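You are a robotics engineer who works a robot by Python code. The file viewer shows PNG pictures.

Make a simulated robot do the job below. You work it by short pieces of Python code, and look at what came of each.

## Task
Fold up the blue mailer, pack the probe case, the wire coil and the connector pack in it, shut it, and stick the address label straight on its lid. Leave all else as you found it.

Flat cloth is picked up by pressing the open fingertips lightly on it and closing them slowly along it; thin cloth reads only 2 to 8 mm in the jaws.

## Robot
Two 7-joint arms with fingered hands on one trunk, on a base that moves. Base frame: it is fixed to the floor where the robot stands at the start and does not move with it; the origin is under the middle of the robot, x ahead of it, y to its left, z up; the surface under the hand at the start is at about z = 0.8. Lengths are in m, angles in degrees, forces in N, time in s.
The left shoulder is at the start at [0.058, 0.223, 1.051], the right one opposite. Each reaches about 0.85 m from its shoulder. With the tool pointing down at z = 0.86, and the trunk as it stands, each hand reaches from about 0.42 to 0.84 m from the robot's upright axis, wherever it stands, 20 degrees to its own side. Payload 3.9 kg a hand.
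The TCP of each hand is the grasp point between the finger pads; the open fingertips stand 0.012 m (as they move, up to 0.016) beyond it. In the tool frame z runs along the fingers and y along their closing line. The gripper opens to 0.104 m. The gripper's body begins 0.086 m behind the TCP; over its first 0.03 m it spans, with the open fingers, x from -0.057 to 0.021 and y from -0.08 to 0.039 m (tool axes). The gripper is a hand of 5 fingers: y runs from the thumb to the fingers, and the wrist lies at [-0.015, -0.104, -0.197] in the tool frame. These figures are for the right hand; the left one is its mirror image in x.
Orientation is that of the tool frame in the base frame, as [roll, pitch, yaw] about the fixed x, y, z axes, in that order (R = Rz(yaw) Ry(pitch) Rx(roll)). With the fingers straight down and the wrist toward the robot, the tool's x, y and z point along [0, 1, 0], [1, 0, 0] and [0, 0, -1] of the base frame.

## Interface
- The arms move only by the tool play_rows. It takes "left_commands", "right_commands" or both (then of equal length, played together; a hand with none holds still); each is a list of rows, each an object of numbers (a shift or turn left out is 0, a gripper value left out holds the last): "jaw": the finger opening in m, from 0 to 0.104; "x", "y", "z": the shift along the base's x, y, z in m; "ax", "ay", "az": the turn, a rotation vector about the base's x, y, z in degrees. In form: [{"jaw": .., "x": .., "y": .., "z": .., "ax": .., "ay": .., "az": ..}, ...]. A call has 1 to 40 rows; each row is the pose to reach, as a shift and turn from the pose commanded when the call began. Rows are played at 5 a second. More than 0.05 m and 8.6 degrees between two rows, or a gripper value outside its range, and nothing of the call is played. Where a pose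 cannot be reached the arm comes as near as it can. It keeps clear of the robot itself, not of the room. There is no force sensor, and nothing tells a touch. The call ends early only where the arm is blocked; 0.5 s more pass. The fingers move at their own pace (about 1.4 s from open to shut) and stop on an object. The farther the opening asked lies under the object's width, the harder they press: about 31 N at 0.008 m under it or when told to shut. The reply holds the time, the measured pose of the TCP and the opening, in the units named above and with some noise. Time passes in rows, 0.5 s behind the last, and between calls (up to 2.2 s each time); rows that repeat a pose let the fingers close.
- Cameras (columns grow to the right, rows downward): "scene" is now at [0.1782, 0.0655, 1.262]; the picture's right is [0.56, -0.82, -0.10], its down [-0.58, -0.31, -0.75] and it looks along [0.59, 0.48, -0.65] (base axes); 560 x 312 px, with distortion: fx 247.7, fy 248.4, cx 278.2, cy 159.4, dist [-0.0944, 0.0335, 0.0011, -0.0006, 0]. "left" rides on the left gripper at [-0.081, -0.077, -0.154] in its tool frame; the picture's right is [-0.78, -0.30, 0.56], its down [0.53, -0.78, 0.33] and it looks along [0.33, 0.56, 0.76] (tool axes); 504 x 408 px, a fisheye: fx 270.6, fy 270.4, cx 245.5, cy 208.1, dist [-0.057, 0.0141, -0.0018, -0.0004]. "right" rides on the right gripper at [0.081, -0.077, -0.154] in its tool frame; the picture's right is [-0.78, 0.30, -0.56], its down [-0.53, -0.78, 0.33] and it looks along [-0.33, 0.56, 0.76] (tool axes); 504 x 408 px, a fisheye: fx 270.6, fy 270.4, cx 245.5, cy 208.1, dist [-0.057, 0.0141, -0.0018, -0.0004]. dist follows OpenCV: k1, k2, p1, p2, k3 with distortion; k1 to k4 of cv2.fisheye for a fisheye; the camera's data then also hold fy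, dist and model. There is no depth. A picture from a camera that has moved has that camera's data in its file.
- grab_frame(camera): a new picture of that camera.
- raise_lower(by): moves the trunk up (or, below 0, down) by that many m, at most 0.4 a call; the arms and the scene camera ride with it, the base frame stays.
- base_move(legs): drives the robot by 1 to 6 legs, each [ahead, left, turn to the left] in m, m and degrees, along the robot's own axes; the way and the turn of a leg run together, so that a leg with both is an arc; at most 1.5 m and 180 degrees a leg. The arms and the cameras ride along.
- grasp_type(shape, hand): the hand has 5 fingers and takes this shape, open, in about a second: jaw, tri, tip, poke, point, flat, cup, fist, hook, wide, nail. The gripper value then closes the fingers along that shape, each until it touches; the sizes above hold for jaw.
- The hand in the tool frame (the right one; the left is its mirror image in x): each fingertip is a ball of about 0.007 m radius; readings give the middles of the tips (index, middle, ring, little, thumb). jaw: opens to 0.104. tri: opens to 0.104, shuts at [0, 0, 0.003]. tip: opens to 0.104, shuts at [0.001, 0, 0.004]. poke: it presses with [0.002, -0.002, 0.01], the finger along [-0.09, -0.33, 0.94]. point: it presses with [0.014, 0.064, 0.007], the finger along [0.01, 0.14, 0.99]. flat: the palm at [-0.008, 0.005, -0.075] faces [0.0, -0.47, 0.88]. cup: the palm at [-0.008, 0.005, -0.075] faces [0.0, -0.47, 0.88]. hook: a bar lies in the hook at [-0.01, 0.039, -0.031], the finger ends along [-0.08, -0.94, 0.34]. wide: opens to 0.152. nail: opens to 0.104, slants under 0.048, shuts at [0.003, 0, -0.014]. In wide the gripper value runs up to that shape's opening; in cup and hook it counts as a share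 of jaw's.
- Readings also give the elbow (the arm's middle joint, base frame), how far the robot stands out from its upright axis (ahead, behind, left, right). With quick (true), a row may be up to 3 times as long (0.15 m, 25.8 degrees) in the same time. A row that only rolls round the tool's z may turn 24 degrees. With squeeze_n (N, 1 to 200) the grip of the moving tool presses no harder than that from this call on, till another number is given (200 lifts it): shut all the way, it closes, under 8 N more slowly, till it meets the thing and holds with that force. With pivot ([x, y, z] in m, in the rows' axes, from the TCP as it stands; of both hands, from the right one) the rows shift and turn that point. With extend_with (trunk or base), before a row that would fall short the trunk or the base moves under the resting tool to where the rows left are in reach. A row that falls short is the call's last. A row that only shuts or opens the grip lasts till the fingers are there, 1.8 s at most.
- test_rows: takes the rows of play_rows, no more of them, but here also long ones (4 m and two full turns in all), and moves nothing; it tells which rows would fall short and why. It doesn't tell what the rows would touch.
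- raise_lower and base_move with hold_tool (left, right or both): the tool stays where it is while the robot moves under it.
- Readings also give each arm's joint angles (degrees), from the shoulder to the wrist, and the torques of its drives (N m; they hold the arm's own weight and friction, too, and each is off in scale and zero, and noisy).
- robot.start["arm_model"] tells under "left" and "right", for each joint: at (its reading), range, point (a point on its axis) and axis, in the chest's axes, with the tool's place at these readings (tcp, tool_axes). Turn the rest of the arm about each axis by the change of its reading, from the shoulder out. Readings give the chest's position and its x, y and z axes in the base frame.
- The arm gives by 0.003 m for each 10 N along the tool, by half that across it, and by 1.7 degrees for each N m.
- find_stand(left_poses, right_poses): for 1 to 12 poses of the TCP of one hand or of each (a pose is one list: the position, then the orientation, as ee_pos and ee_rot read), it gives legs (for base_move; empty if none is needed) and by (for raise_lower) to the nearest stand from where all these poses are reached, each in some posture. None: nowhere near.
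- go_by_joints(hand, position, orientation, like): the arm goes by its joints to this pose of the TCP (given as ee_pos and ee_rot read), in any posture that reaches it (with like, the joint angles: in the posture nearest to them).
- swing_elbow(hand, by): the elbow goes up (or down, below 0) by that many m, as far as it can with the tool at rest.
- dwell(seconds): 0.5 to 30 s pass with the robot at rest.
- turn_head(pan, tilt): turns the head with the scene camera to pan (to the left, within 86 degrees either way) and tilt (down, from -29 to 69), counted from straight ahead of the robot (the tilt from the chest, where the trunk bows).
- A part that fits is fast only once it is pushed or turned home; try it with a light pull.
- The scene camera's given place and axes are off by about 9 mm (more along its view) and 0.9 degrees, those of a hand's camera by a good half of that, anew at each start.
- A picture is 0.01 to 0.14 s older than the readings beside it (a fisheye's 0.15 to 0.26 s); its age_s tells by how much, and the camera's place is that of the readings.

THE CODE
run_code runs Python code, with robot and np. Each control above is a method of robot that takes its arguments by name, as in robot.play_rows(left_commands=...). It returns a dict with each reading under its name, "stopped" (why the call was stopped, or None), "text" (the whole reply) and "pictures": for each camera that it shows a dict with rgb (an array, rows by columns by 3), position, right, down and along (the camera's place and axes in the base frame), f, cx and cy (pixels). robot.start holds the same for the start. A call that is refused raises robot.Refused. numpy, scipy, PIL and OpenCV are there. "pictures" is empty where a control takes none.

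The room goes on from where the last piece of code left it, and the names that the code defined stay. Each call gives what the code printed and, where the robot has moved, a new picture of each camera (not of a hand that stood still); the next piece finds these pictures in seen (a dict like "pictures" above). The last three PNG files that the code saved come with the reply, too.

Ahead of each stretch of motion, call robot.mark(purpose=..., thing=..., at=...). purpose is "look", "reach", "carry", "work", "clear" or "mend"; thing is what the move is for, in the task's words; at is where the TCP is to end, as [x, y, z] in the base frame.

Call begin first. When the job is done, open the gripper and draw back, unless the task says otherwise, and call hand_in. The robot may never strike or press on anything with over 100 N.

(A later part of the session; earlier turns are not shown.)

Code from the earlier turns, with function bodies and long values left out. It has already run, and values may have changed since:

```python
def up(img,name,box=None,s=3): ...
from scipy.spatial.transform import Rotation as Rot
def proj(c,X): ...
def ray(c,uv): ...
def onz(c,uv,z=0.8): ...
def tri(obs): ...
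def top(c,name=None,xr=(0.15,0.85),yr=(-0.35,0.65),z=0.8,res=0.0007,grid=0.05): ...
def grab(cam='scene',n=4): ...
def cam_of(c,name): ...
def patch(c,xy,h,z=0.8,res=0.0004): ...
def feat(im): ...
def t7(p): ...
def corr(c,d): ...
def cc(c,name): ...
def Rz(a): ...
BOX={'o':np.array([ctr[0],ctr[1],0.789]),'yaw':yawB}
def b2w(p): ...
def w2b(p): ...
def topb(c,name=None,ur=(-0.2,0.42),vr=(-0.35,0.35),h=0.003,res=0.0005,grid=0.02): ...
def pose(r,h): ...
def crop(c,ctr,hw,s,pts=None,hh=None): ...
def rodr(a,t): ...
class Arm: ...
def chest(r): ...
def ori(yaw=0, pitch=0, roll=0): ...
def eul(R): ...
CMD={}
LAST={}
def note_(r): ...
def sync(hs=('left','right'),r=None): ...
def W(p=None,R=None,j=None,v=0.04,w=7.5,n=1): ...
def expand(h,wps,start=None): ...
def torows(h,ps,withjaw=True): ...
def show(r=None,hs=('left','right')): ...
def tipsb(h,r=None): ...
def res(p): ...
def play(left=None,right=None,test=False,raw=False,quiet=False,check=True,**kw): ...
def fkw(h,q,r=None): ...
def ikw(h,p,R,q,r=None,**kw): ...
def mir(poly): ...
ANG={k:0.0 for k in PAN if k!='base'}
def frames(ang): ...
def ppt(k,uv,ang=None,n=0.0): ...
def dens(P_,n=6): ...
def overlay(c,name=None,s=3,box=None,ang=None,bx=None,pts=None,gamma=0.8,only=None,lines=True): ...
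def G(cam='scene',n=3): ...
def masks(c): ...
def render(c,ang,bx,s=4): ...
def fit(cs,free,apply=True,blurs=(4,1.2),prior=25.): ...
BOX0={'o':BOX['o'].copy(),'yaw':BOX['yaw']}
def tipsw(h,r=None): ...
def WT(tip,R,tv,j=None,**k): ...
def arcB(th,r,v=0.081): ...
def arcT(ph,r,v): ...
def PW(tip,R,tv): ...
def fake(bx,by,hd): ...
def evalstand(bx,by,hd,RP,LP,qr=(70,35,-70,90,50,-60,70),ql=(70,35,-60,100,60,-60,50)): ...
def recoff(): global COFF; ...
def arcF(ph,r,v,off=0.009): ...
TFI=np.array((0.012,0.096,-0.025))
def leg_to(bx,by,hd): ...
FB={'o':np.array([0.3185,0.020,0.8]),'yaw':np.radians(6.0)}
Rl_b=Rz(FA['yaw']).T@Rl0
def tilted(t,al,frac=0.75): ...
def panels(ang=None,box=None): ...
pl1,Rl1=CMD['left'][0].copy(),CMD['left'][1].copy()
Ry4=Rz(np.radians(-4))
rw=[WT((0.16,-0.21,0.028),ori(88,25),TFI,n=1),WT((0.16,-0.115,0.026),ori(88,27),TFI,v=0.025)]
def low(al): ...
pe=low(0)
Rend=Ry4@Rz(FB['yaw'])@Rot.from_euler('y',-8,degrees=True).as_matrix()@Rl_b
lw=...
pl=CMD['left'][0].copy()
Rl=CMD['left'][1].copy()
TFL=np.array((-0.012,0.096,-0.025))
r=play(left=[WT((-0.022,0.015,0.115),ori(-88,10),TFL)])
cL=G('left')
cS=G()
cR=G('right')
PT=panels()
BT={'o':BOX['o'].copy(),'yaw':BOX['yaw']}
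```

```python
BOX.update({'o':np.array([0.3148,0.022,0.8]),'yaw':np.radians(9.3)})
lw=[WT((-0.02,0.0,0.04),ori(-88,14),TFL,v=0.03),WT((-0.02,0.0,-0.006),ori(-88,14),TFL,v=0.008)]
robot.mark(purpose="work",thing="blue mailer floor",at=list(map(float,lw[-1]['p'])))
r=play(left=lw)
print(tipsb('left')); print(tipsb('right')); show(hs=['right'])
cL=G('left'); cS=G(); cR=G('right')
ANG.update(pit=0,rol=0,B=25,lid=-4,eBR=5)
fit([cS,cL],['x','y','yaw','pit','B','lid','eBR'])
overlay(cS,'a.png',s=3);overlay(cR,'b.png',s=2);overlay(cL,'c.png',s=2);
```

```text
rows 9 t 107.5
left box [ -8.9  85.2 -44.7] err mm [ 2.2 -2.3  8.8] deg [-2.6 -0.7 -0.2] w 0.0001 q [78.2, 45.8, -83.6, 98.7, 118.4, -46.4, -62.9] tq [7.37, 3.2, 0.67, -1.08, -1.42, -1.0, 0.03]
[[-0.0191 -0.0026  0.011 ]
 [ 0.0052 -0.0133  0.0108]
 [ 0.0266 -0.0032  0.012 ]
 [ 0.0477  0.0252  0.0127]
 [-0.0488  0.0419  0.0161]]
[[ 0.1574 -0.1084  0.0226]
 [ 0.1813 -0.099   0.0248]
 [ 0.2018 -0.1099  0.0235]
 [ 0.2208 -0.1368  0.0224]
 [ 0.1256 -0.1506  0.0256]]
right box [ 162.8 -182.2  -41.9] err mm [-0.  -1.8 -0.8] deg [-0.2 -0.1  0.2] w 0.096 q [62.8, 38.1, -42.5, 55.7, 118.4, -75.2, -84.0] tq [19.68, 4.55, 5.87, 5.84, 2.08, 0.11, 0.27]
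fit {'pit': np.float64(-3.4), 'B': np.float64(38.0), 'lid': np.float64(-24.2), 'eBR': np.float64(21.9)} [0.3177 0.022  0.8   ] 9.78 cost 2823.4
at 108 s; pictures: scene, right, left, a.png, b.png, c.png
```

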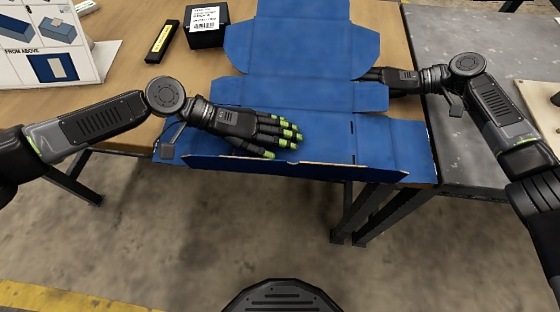

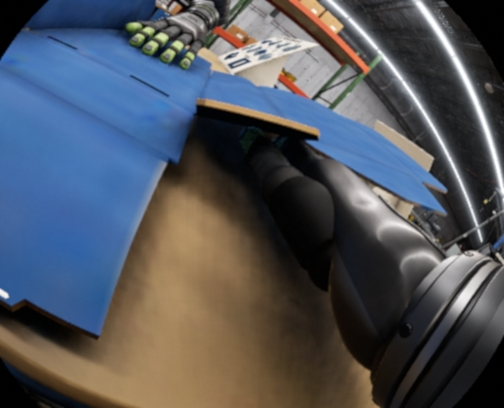

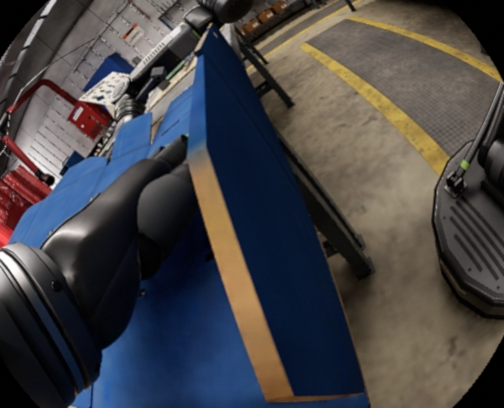

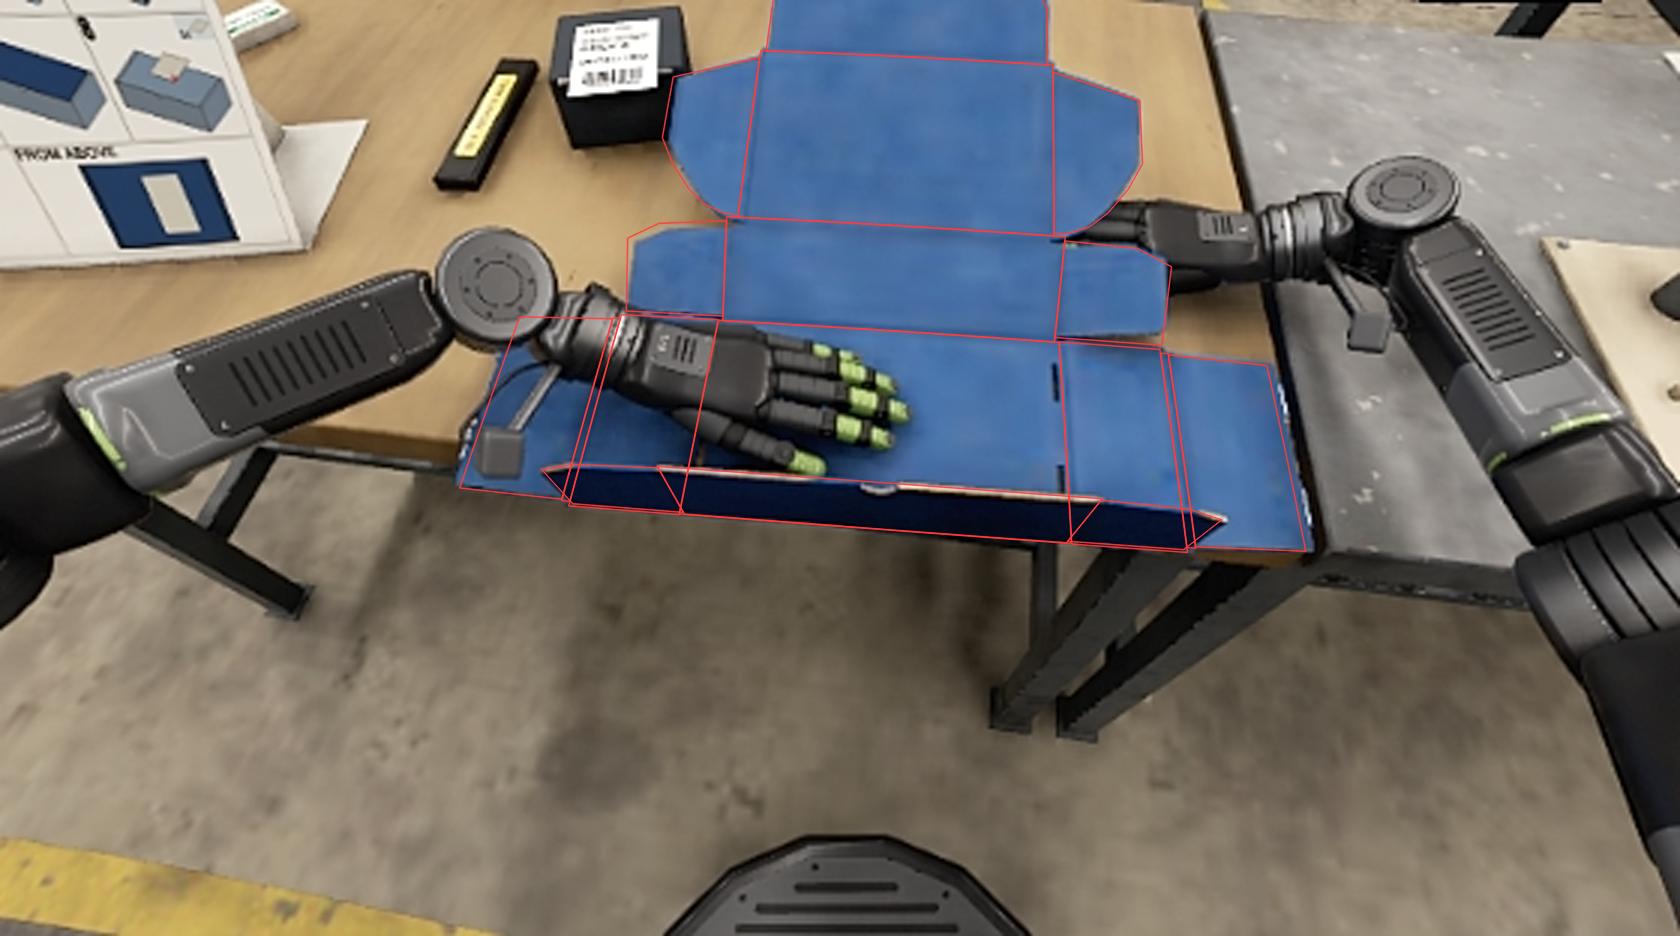

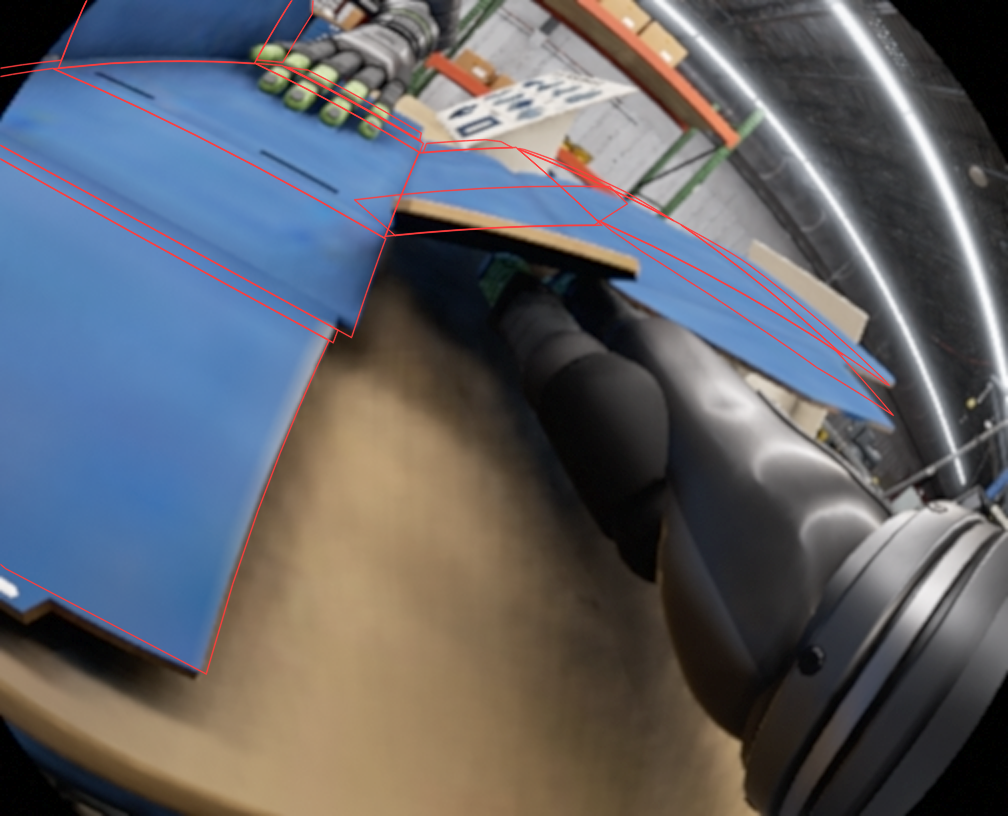

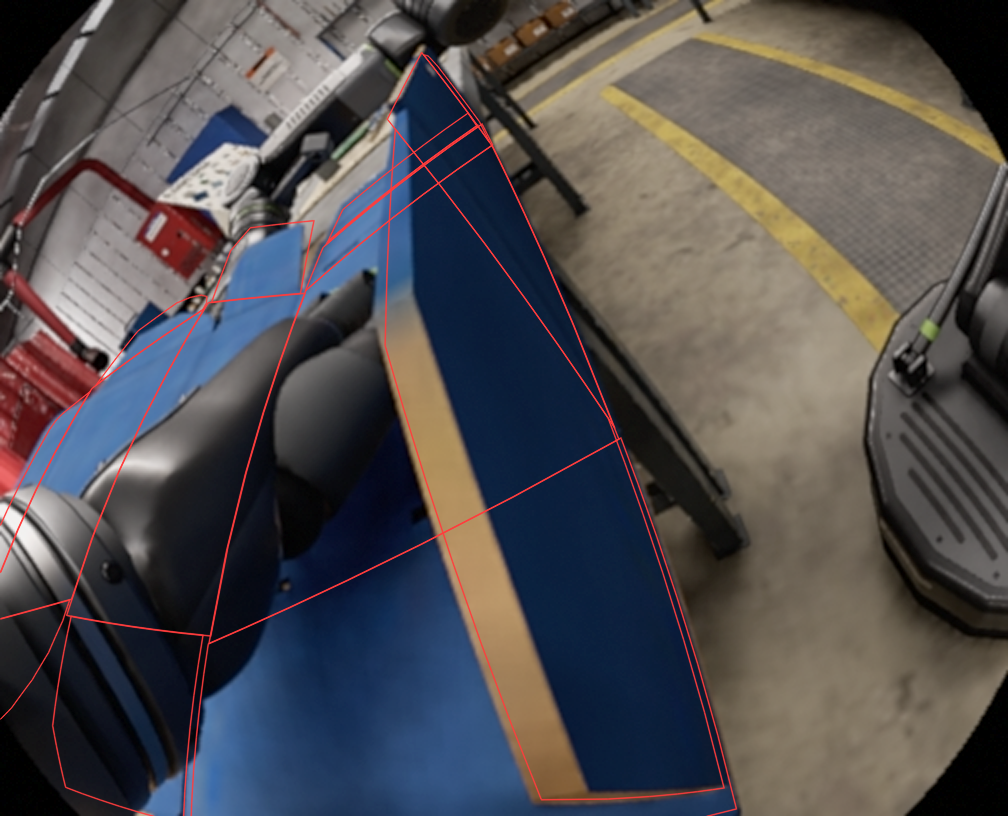

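```python
robot.mark(purpose="look",thing="blue mailer lid",at=list(map(float,CMD['right'][0])))
r=note_(robot.turn_head(pan=-4,tilt=32))
BOX.update({'o':np.array([0.3160,0.022,0.8]),'yaw':np.radians(9.5)})
TH=np.array((0.041,0.056,-0.0466))
def swB(ps,r,v): return WT(arcB(ps,r,v),ori(np.interp(ps,[35,110],[88,98]),np.interp(ps,[50,110],[28,21])),TH)
rw=[swB(*a) for a in [(32,0.053,-0.135),(35,0.058,-0.115),(41,0.063,-0.098),(50,0.065,-0.09),(60,0.066,-0.09),(70,0.066,-0.09),(82,0.066,-0.09)]]
robot.mark(purpose="work",thing="blue mailer back wall",at=list(map(float,rw[-1]['p'])))
r=play(left=[WT((-0.021,0.0,-0.011),ori(-88.2,14),TFL,n=1)],right=rw)
print(tipsb('left')); print(tipsb('right'),LAST['right_elbow'])
cL=G('left'); cS=G(); cR=G('right')
ANG.update(pit=0,rol=0,B=88,lid=0,eBR=0)
fit([cS],['x','y','yaw','B','lid'])
overlay(cS,'a.png',s=3);overlay(cR,'b.png',s=2);overlay(cL,'c.png',s=2);
```

```text
rows 7 t 110.7
left box [ -7.1  87.7 -45.8] err mm [ 4.6  0.2 12.7] deg [-4.4 -1.3  0.9] w 0.0959 q [76.5, 46.7, -82.2, 98.5, 119.7, -45.4, -64.9] tq [5.22, -1.39, -2.54, 0.37, -2.08, -1.37, -0.12]
right box [ 133.7 -117.2    3.8] err mm [-1.3  1.6  2.9] deg [ 0.3 -0.1  0.9] w 0.0 q [67.3, 35.0, -44.7, 64.6, 114.1, -79.3, -75.5] tq [18.07, -1.49, 4.74, 7.73, 2.13, 0.28, 0.28]
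[[-0.0154  0.0045  0.0089]
 [ 0.0071 -0.0068  0.007 ]
 [ 0.0276  0.0045  0.0067]
 [ 0.0493  0.0294  0.0148]
 [-0.047   0.0457  0.0159]]
[[ 0.1136 -0.0408  0.0672]
 [ 0.1368 -0.029   0.0661]
 [ 0.1585 -0.0358  0.0655]
 [ 0.1829 -0.0598  0.0645]
 [ 0.0899 -0.0907  0.0702]] [0.2253, -0.3911, 0.9185]
fit {'B': np.float64(88.9), 'lid': np.float64(-1.1)} [0.3159 0.0302 0.8   ] 21.75 cost 882.4
at 111 s; pictures: scene, right, left, a.png, b.png, c.png
```

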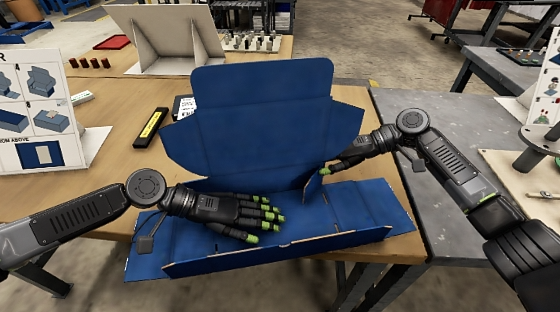

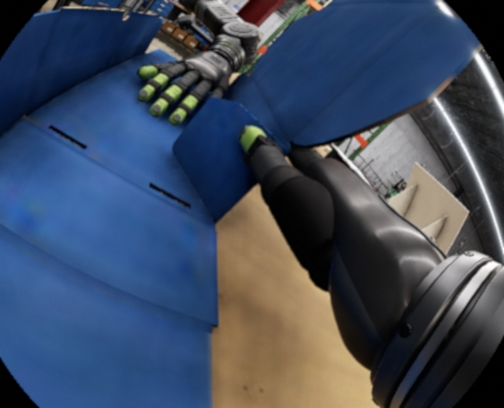

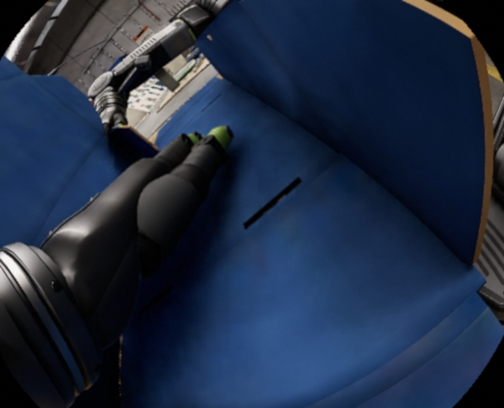

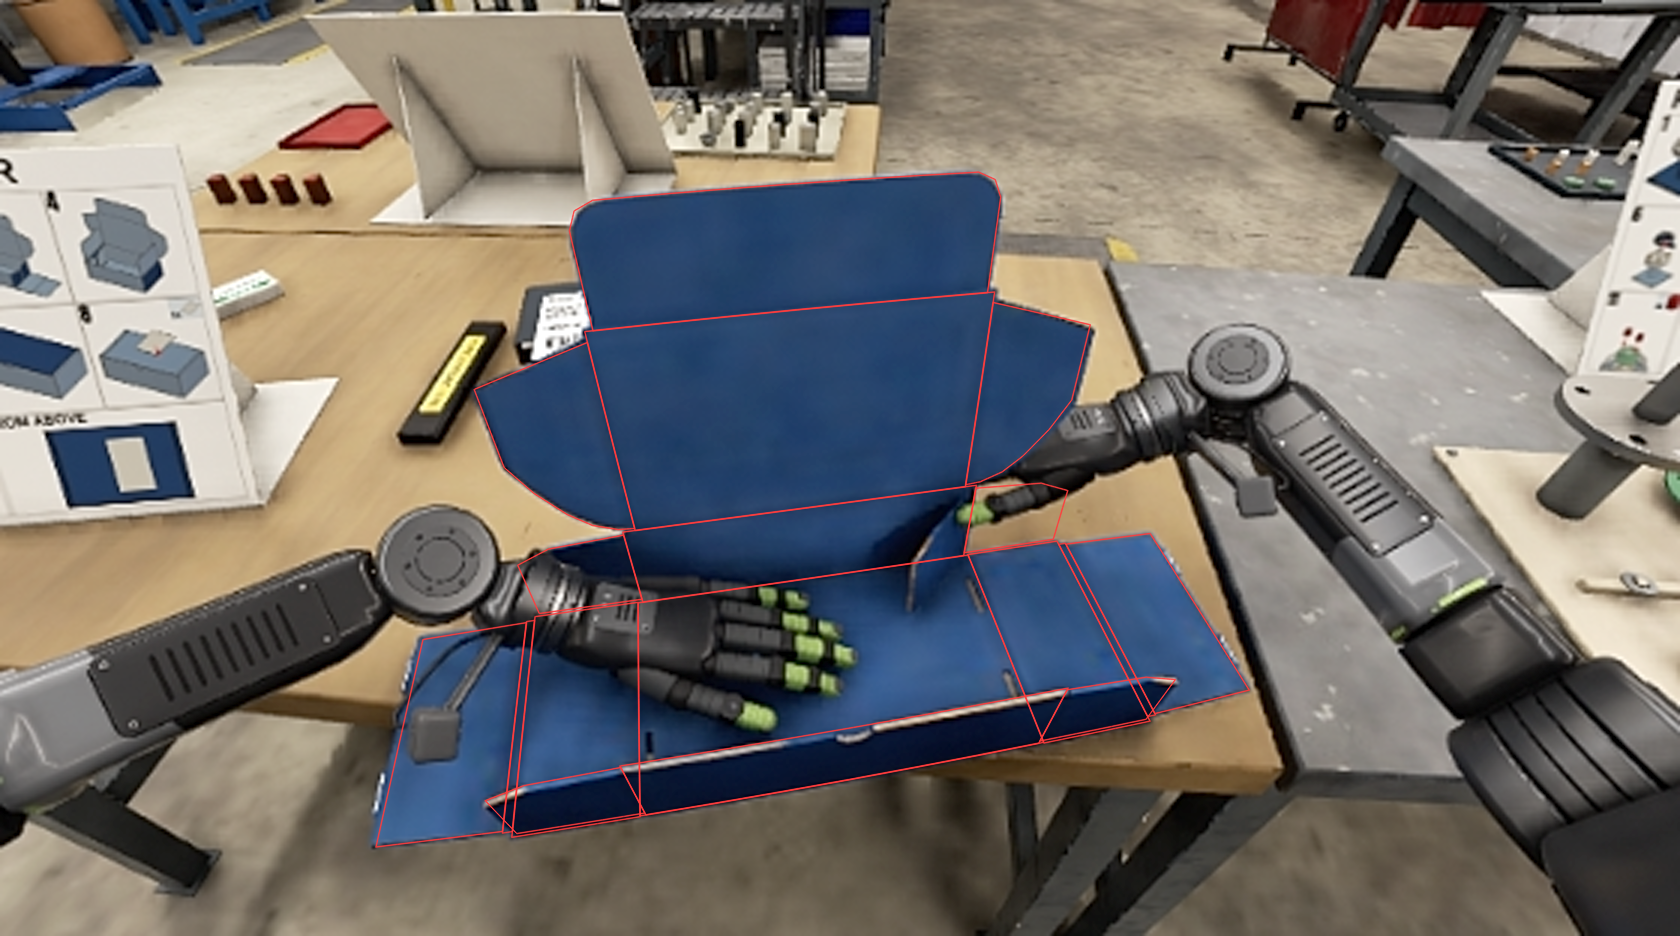

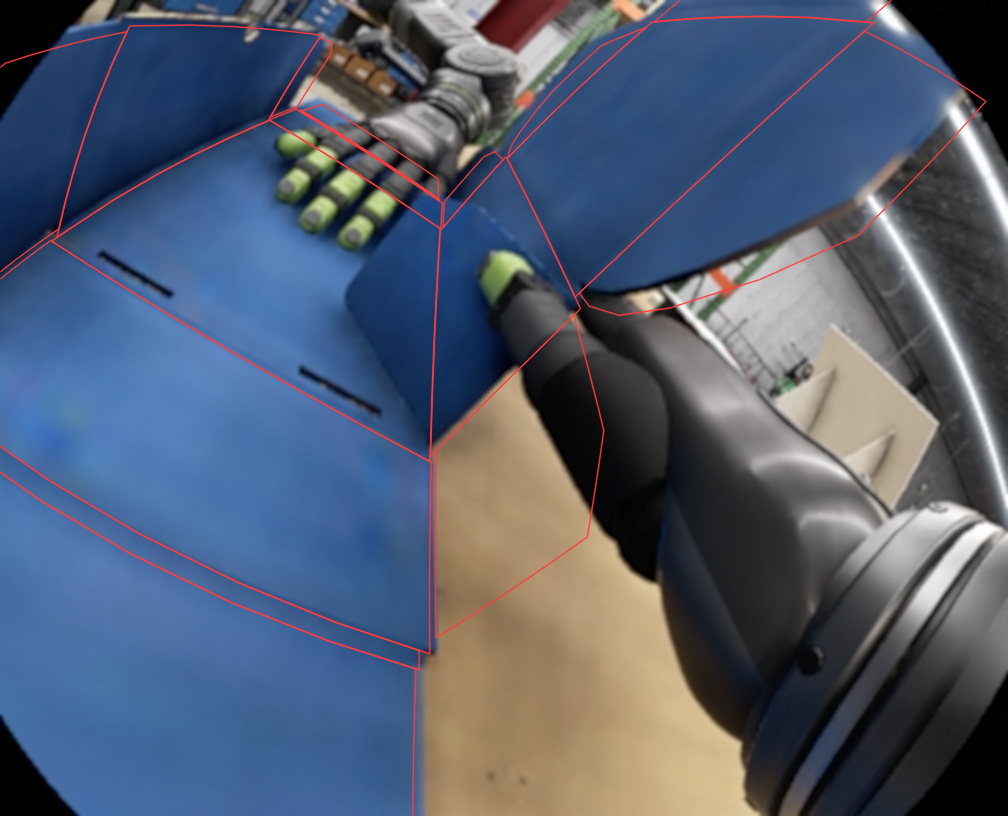

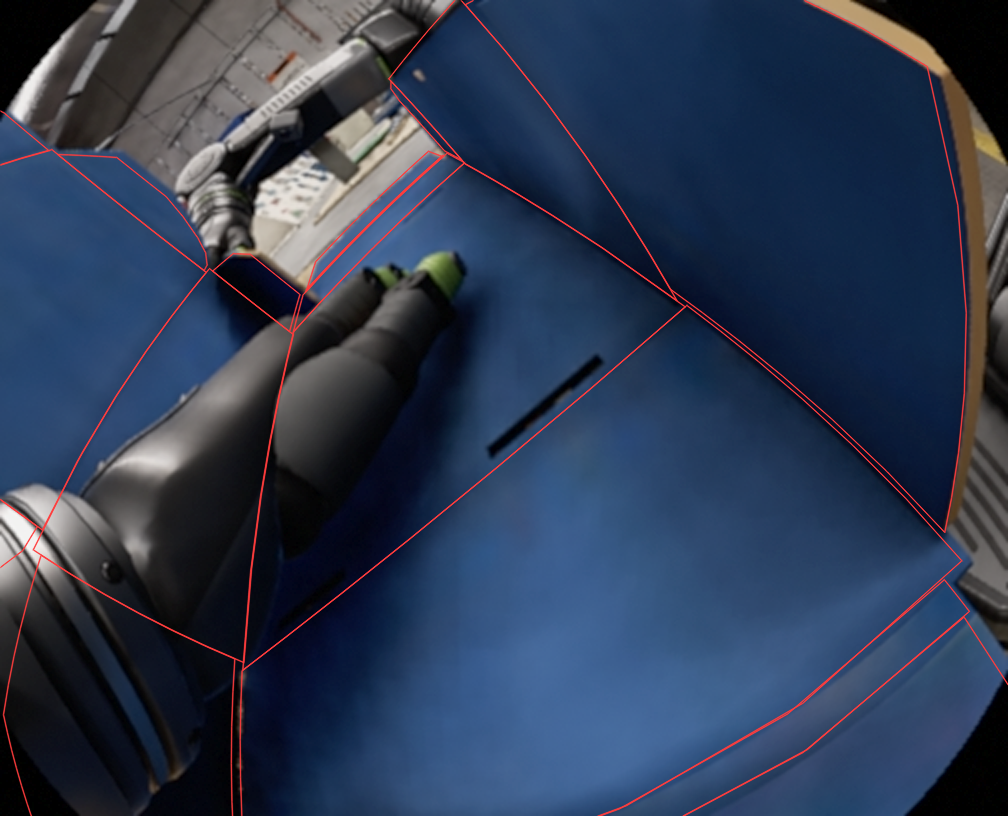

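```python
def ang_from(k,uvp,obs_,rng):
    best=[]
    for a in rng:
        A=dict(ANG); A[k]=a; X_=b2w(ppt(k,uvp,A))
        best.append((sum(np.linalg.norm(proj(c,X_)[0]-np.array(p))**2 for c,p in obs_)**.5,a))
    return min(best)
print(ang_from('eBR',(85.5,-204.5),[(cS,(908/3,610/3))],np.arange(90,180)), ang_from('eBR',(85.5,-204.5),[(cR,(345/2,297/2))],np.arange(90,180)))
ANG['eBR']=130
print(tipsb('right'));print(tipsb('left'))
print([w2b(BOX0['o']+Rz(BOX0['yaw'])@np.array([-0.170,v,0])) for v in (-0.2,0,0.2)])
overlay(cS,'a.png',s=9,box=(270,130,410,230),pts=tipsw('right'),gamma=0.6);overlay(cR,'b.png',s=6,box=(140,50,360,250),gamma=0.6,pts=tipsw('right'));overlay(cS,'c.png',s=8,box=(115,160,290,290),gamma=0.6,lines=False);
```

```text
(np.float64(0.5666020182564747), np.int64(140)) (np.float64(3.7062198459973175), np.int64(139))
[[ 0.0994 -0.0716  0.0672]
 [ 0.1246 -0.065   0.0661]
 [ 0.1444 -0.0762  0.0655]
 [ 0.1631 -0.1049  0.0645]
 [ 0.0657 -0.1153  0.0702]]
[[-0.017   0.      0.0089]
 [ 0.0026 -0.0158  0.007 ]
 [ 0.025  -0.0091  0.0067]
 [ 0.0515  0.0106  0.0148]
 [-0.0392  0.047   0.0159]]
[array([-0.1137, -0.207 ,  0.    ]), array([-0.0609, -0.0141,  0.    ]), array([-0.0081,  0.1788,  0.    ])]
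at 111 s; pictures: a.png, b.png, c.png
```

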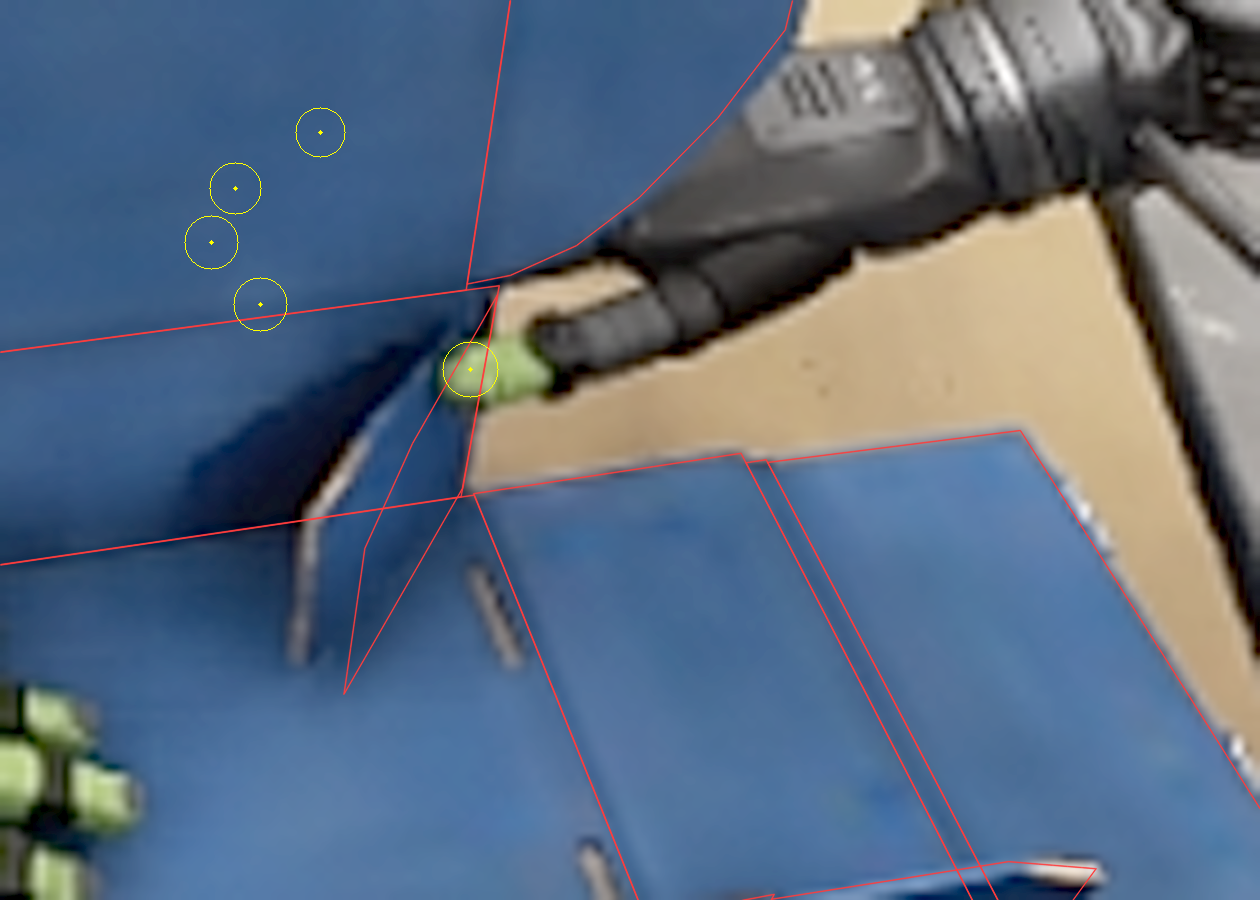

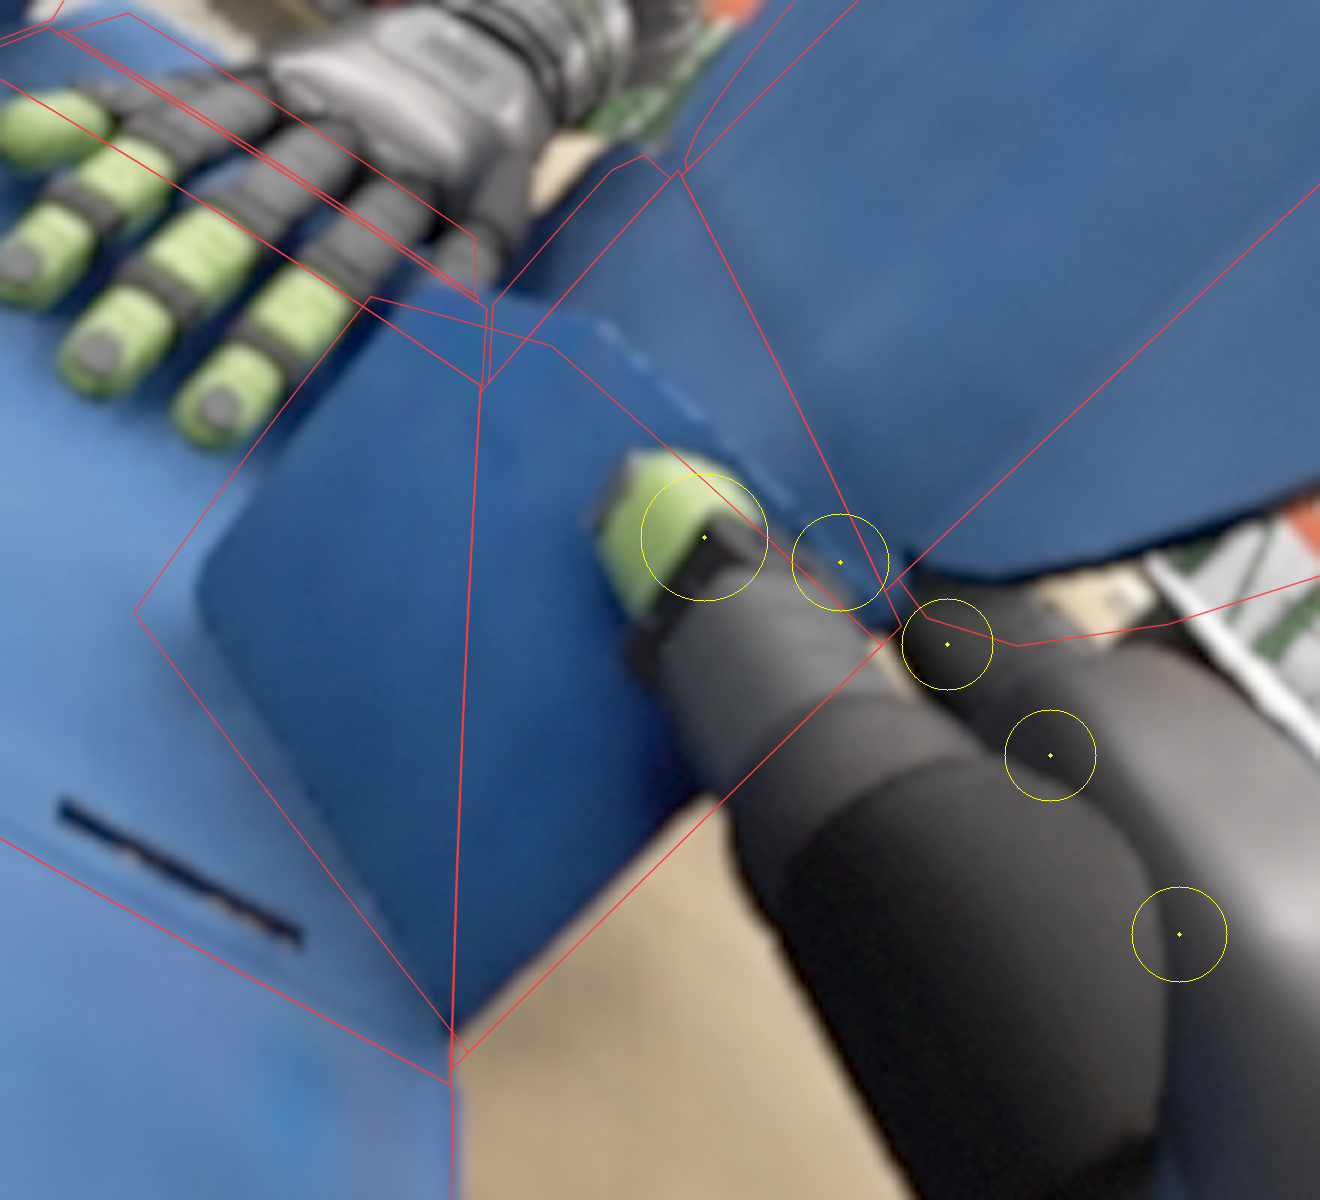

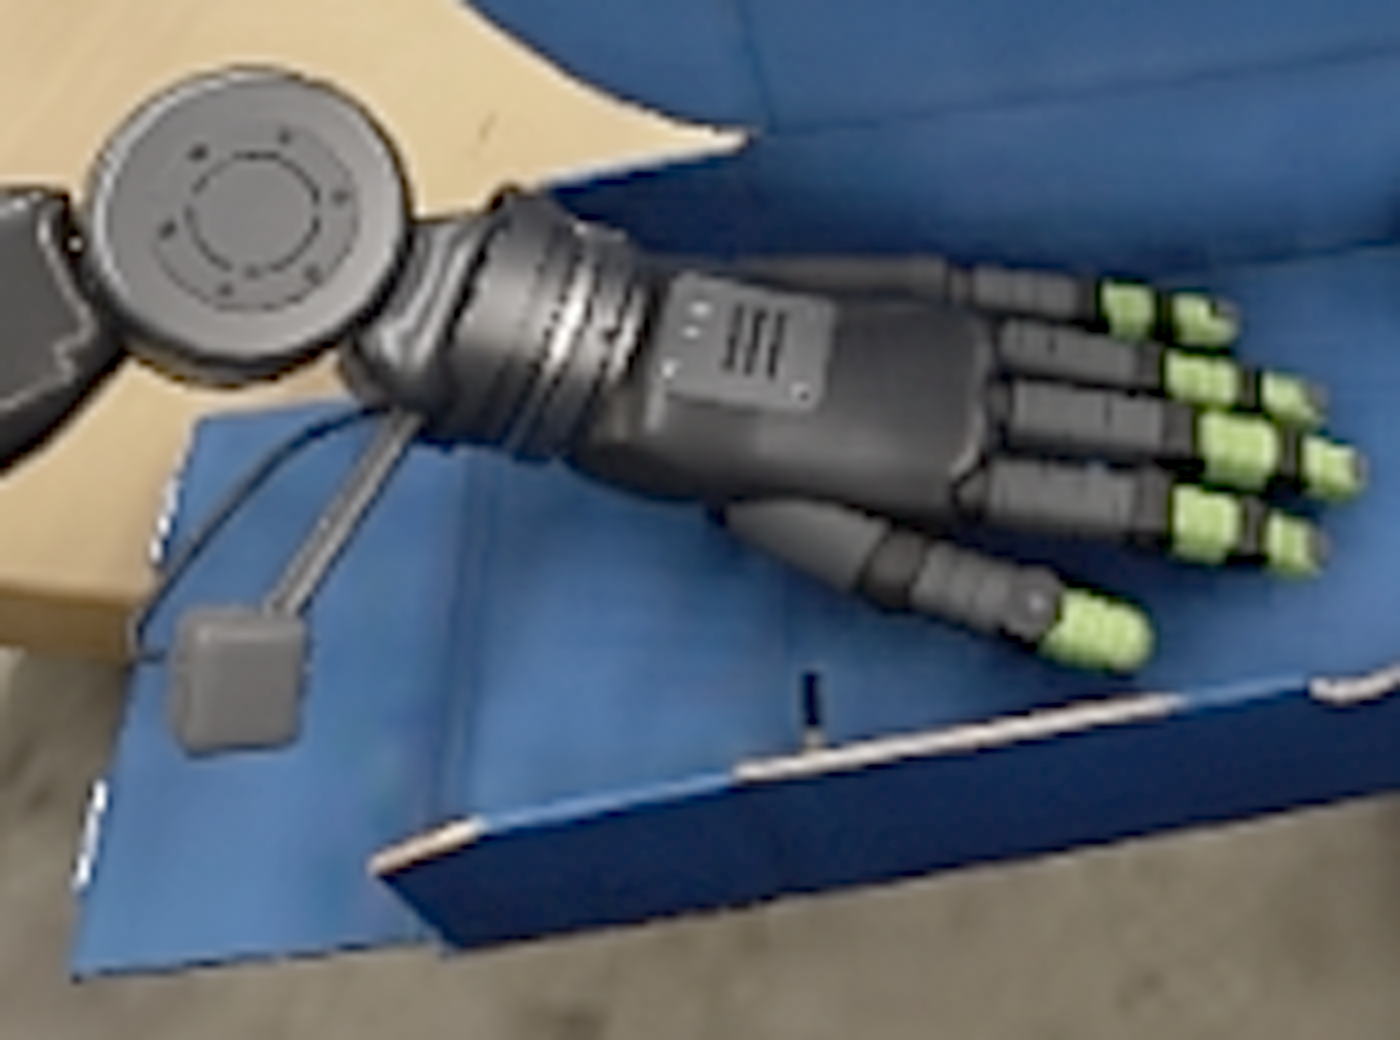

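```python
ANG['eBR']=140
cen=b2w((0.003,-0.008,0)); pr,Rr=CMD['right'][0].copy(),CMD['right'][1].copy()
def rotR(a,dz=0,du=0): 
    Q=Rz(np.radians(a)); return W(cen+Q@(pr-cen)+[0,0,dz]+Rz(BOX['yaw']+np.radians(a))@np.array([du,0,0]),Q@Rr)
rw=[rotR(-2,-0.002,-0.002)]+[rotR(a,-0.008,-0.003) for a in (-5,-8,-11,-14,-16)]
robot.mark(purpose="mend",thing="blue mailer",at=list(map(float,rw[-1]['p'])))
r=play(left=[W(CMD['left'][0]+[0,0,0.008],n=1)],right=rw)
cL=G('left'); cS=G(); cR=G('right')
BOX['yaw']=np.radians(8)
fit([cS],['x','y','yaw','B','lid'])
print(tipsb('right'));print(tipsb('left'))
overlay(cS,'a.png',s=3);overlay(cR,'b.png',s=3,gamma=0.6);
```

```text
rows 6 t 112.4
left box [  1.9  75.9 -43.3] err mm [-2.3 -4.4  7.2] deg [-2.4  0.2 -0.9] w 0.0 q [78.3, 45.7, -83.5, 99.1, 118.2, -47.1, -62.5] tq [9.52, 3.68, 2.82, -1.87, -1.31, 0.26, 0.09]
right box [  56.9 -174.2   -3.4] err mm [-0.3 -0.5  3.7] deg [0.3 0.2 0. ] w 0.0959 q [54.6, 51.0, -42.9, 90.1, 112.3, -57.6, -59.3] tq [12.41, 4.34, 5.27, 6.91, 1.41, -0.2, -0.07]
fit {'B': np.float64(92.8), 'lid': np.float64(0.2)} [0.3058 0.0206 0.8   ] 15.9 cost 849.7
[[ 0.0995 -0.0853  0.0623]
 [ 0.1249 -0.0813  0.0587]
 [ 0.1421 -0.0961  0.0579]
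 [ 0.155  -0.1274  0.0572]
 [ 0.0603 -0.118   0.0634]]
[[-0.0154 -0.0018  0.0092]
 [ 0.0043 -0.0157  0.0076]
 [ 0.0304 -0.0084  0.0103]
 [ 0.0547  0.0143  0.0144]
 [-0.0383  0.0442  0.0176]]
at 112 s; pictures: scene, right, left, a.png, b.png
```

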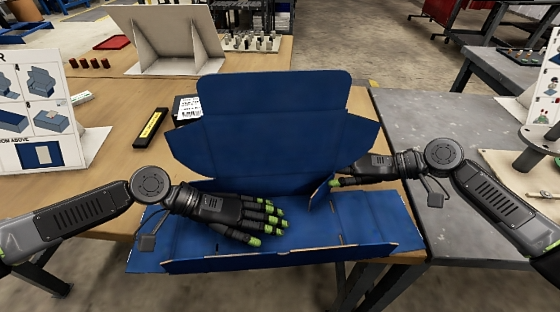

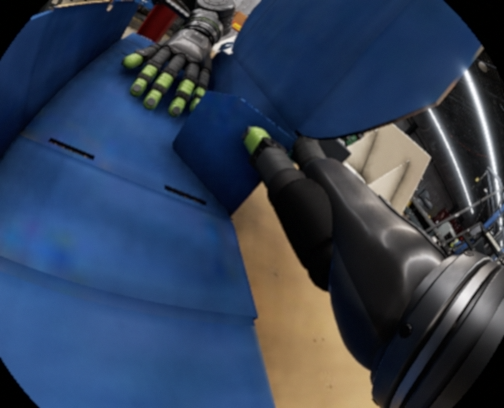

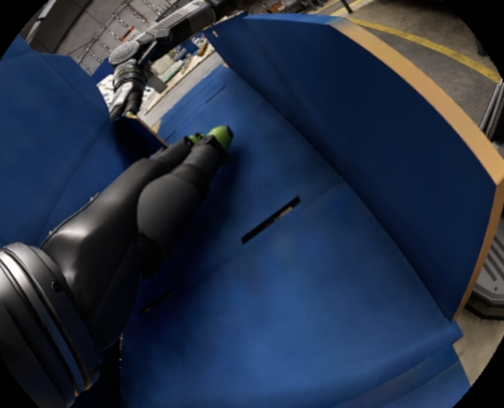

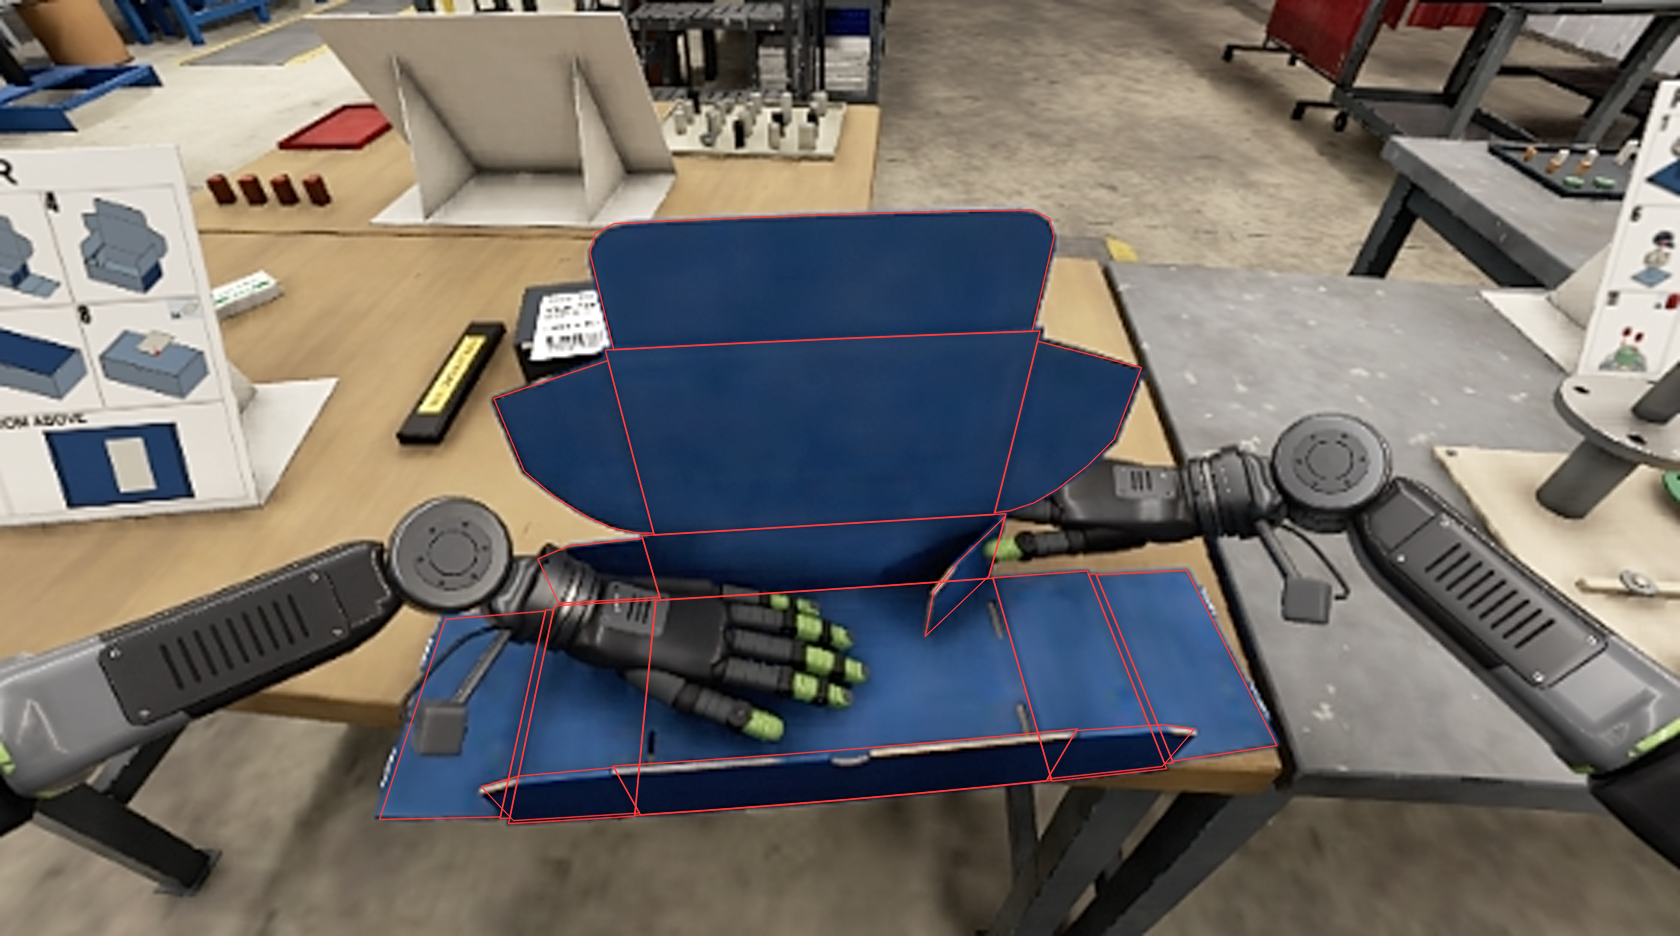

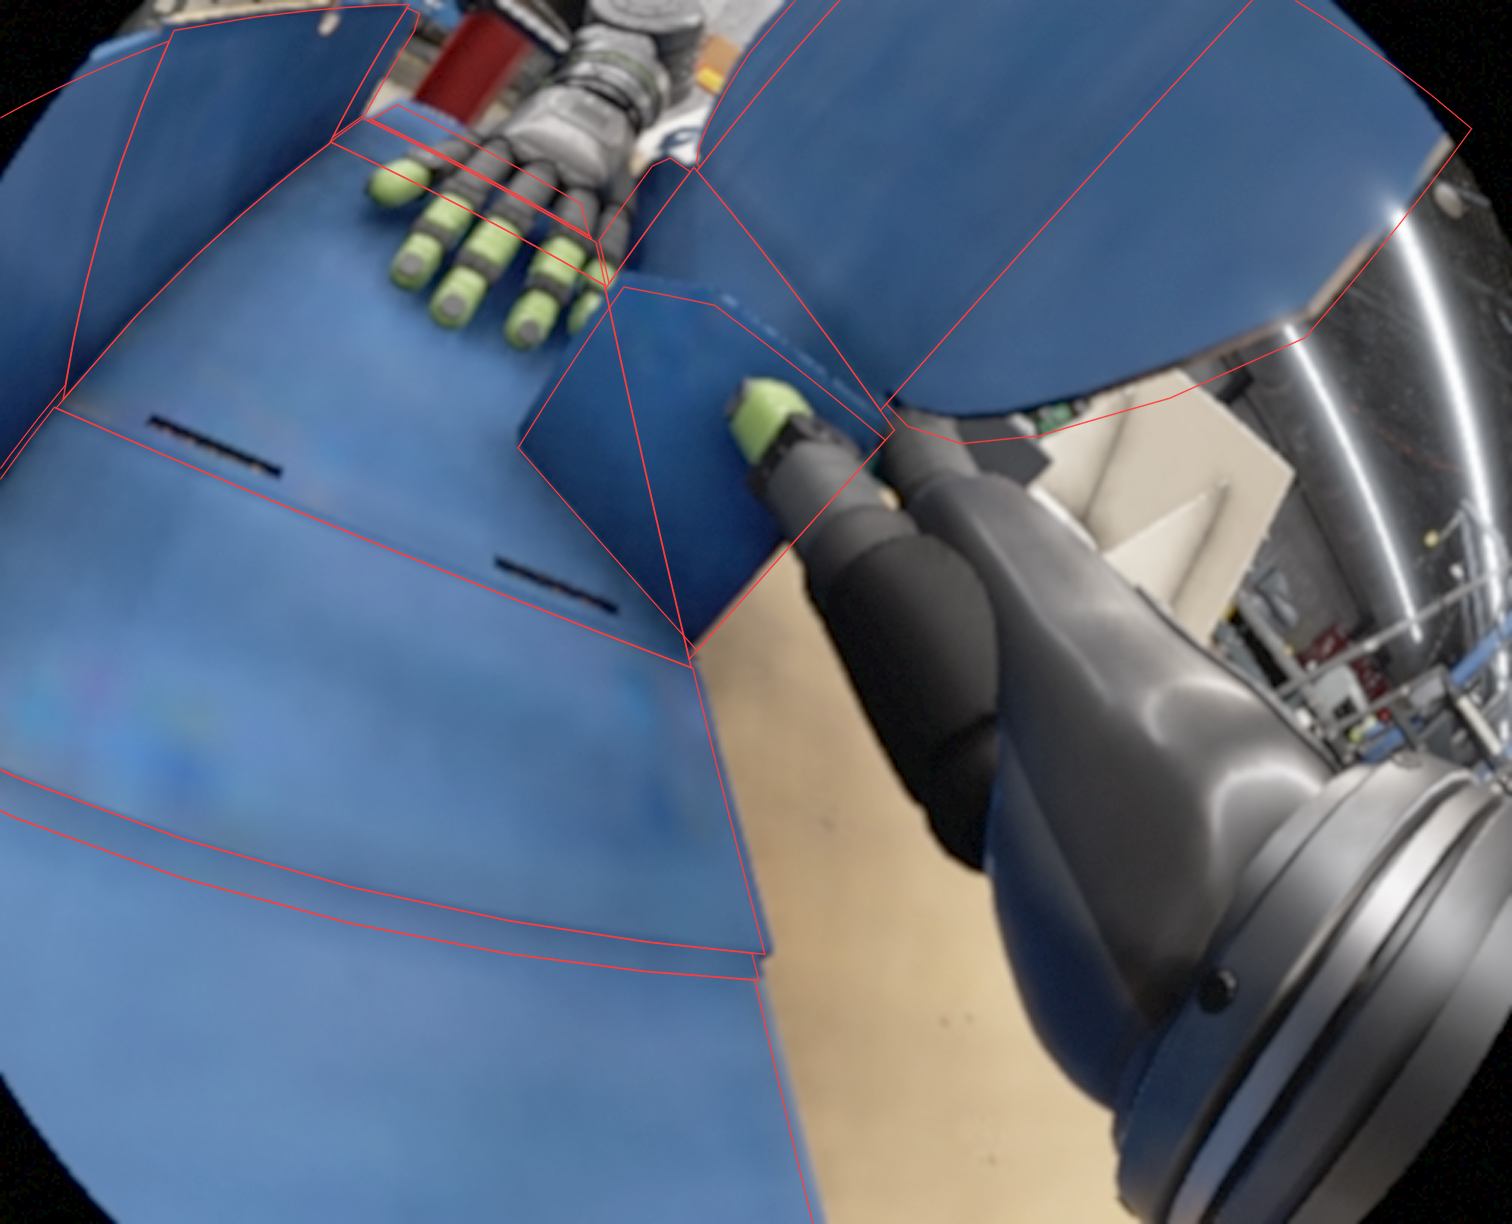

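```python
pl,Rl=CMD['left'][0].copy(),CMD['left'][1].copy(); pr,Rr=CMD['right'][0].copy(),CMD['right'][1].copy()
def yawof(R): 
    y=Rz(BOX['yaw']).T@R[:,1]; return np.degrees(np.arctan2(y[1],y[0])),np.degrees(np.arcsin(y[2]))
print(yawof(Rl),yawof(Rr),w2b(pl+Rl@TFL),w2b(pr+Rr@TH))
tl=w2b(pl+Rl@TFL); yl=yawof(Rl)[0]
U_=Rz(BOX['yaw'])[:,0]; ax=Rr[:,1].copy(); ax[2]=0; ax/=np.linalg.norm(ax)
lw=[WT(tl+[0.002,0,-0.007],ori(yl+2,19),TFL,n=2),WT(tl+[0.012,0,-0.007],ori(yl+3,19),TFL,n=5)]
rw=[W(pr+0.002*U_,n=2),W(pr+0.012*U_+0.034*ax+[0,0,-0.003],n=5)]
robot.mark(purpose="mend",thing="blue mailer back ear",at=list(map(float,rw[-1]['p'])))
r=play(left=lw,right=rw)
cL=G('left'); cS=G(); cR=G('right')
ANG['eBR']=170
fit([cS],['x','y','yaw','B','lid'])
print(tipsb('right'));print(tipsb('left'))
overlay(cS,'a.png',s=4,box=(110,50,470,290),gamma=0.6);overlay(cR,'b.png',s=3,gamma=0.6);
```

```text
(np.float64(-94.60461426154423), np.float64(13.999999999999998)) (np.float64(71.86205240512243), np.float64(24.266666666666666)) [-0.0107  0.0009 -0.003 ] [ 0.0578 -0.1174  0.0584]
rows 7 t 114.3
left box [ 15.2  81.3 -52.2] err mm [-0.4 -1.9 12.7] deg [-4.2 -1.2 -0.6] w 0.0958 q [72.6, 46.8, -80.0, 96.9, 124.6, -43.4, -71.1] tq [7.62, -0.1, -0.05, -1.85, -2.07, 0.71, 0.23]
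right box [ 110.4 -132.    -2.5] err mm [ 1.  -3.8  7.6] deg [ 2.3 -0.1  0.3] w 0.0001 q [57.4, 45.0, -43.6, 85.4, 110.8, -58.1, -59.3] tq [12.1, -4.23, 1.26, 11.49, 1.58, -0.77, 0.01]
fit {'B': np.float64(92.3), 'lid': np.float64(0.5)} [0.311  0.0364 0.8   ] 21.73 cost 821.3
[[ 0.1085 -0.082   0.0642]
 [ 0.1309 -0.0818  0.0625]
 [ 0.1467 -0.0982  0.0613]
 [ 0.1562 -0.1302  0.0598]
 [ 0.0599 -0.1116  0.0648]]
[[-0.01   -0.0088  0.0082]
 [ 0.0126 -0.0242  0.0074]
 [ 0.0323 -0.0176  0.0085]
 [ 0.0578  0.0039  0.0135]
 [-0.0338  0.0381  0.0125]]
at 114 s; pictures: scene, right, left, a.png, b.png
```

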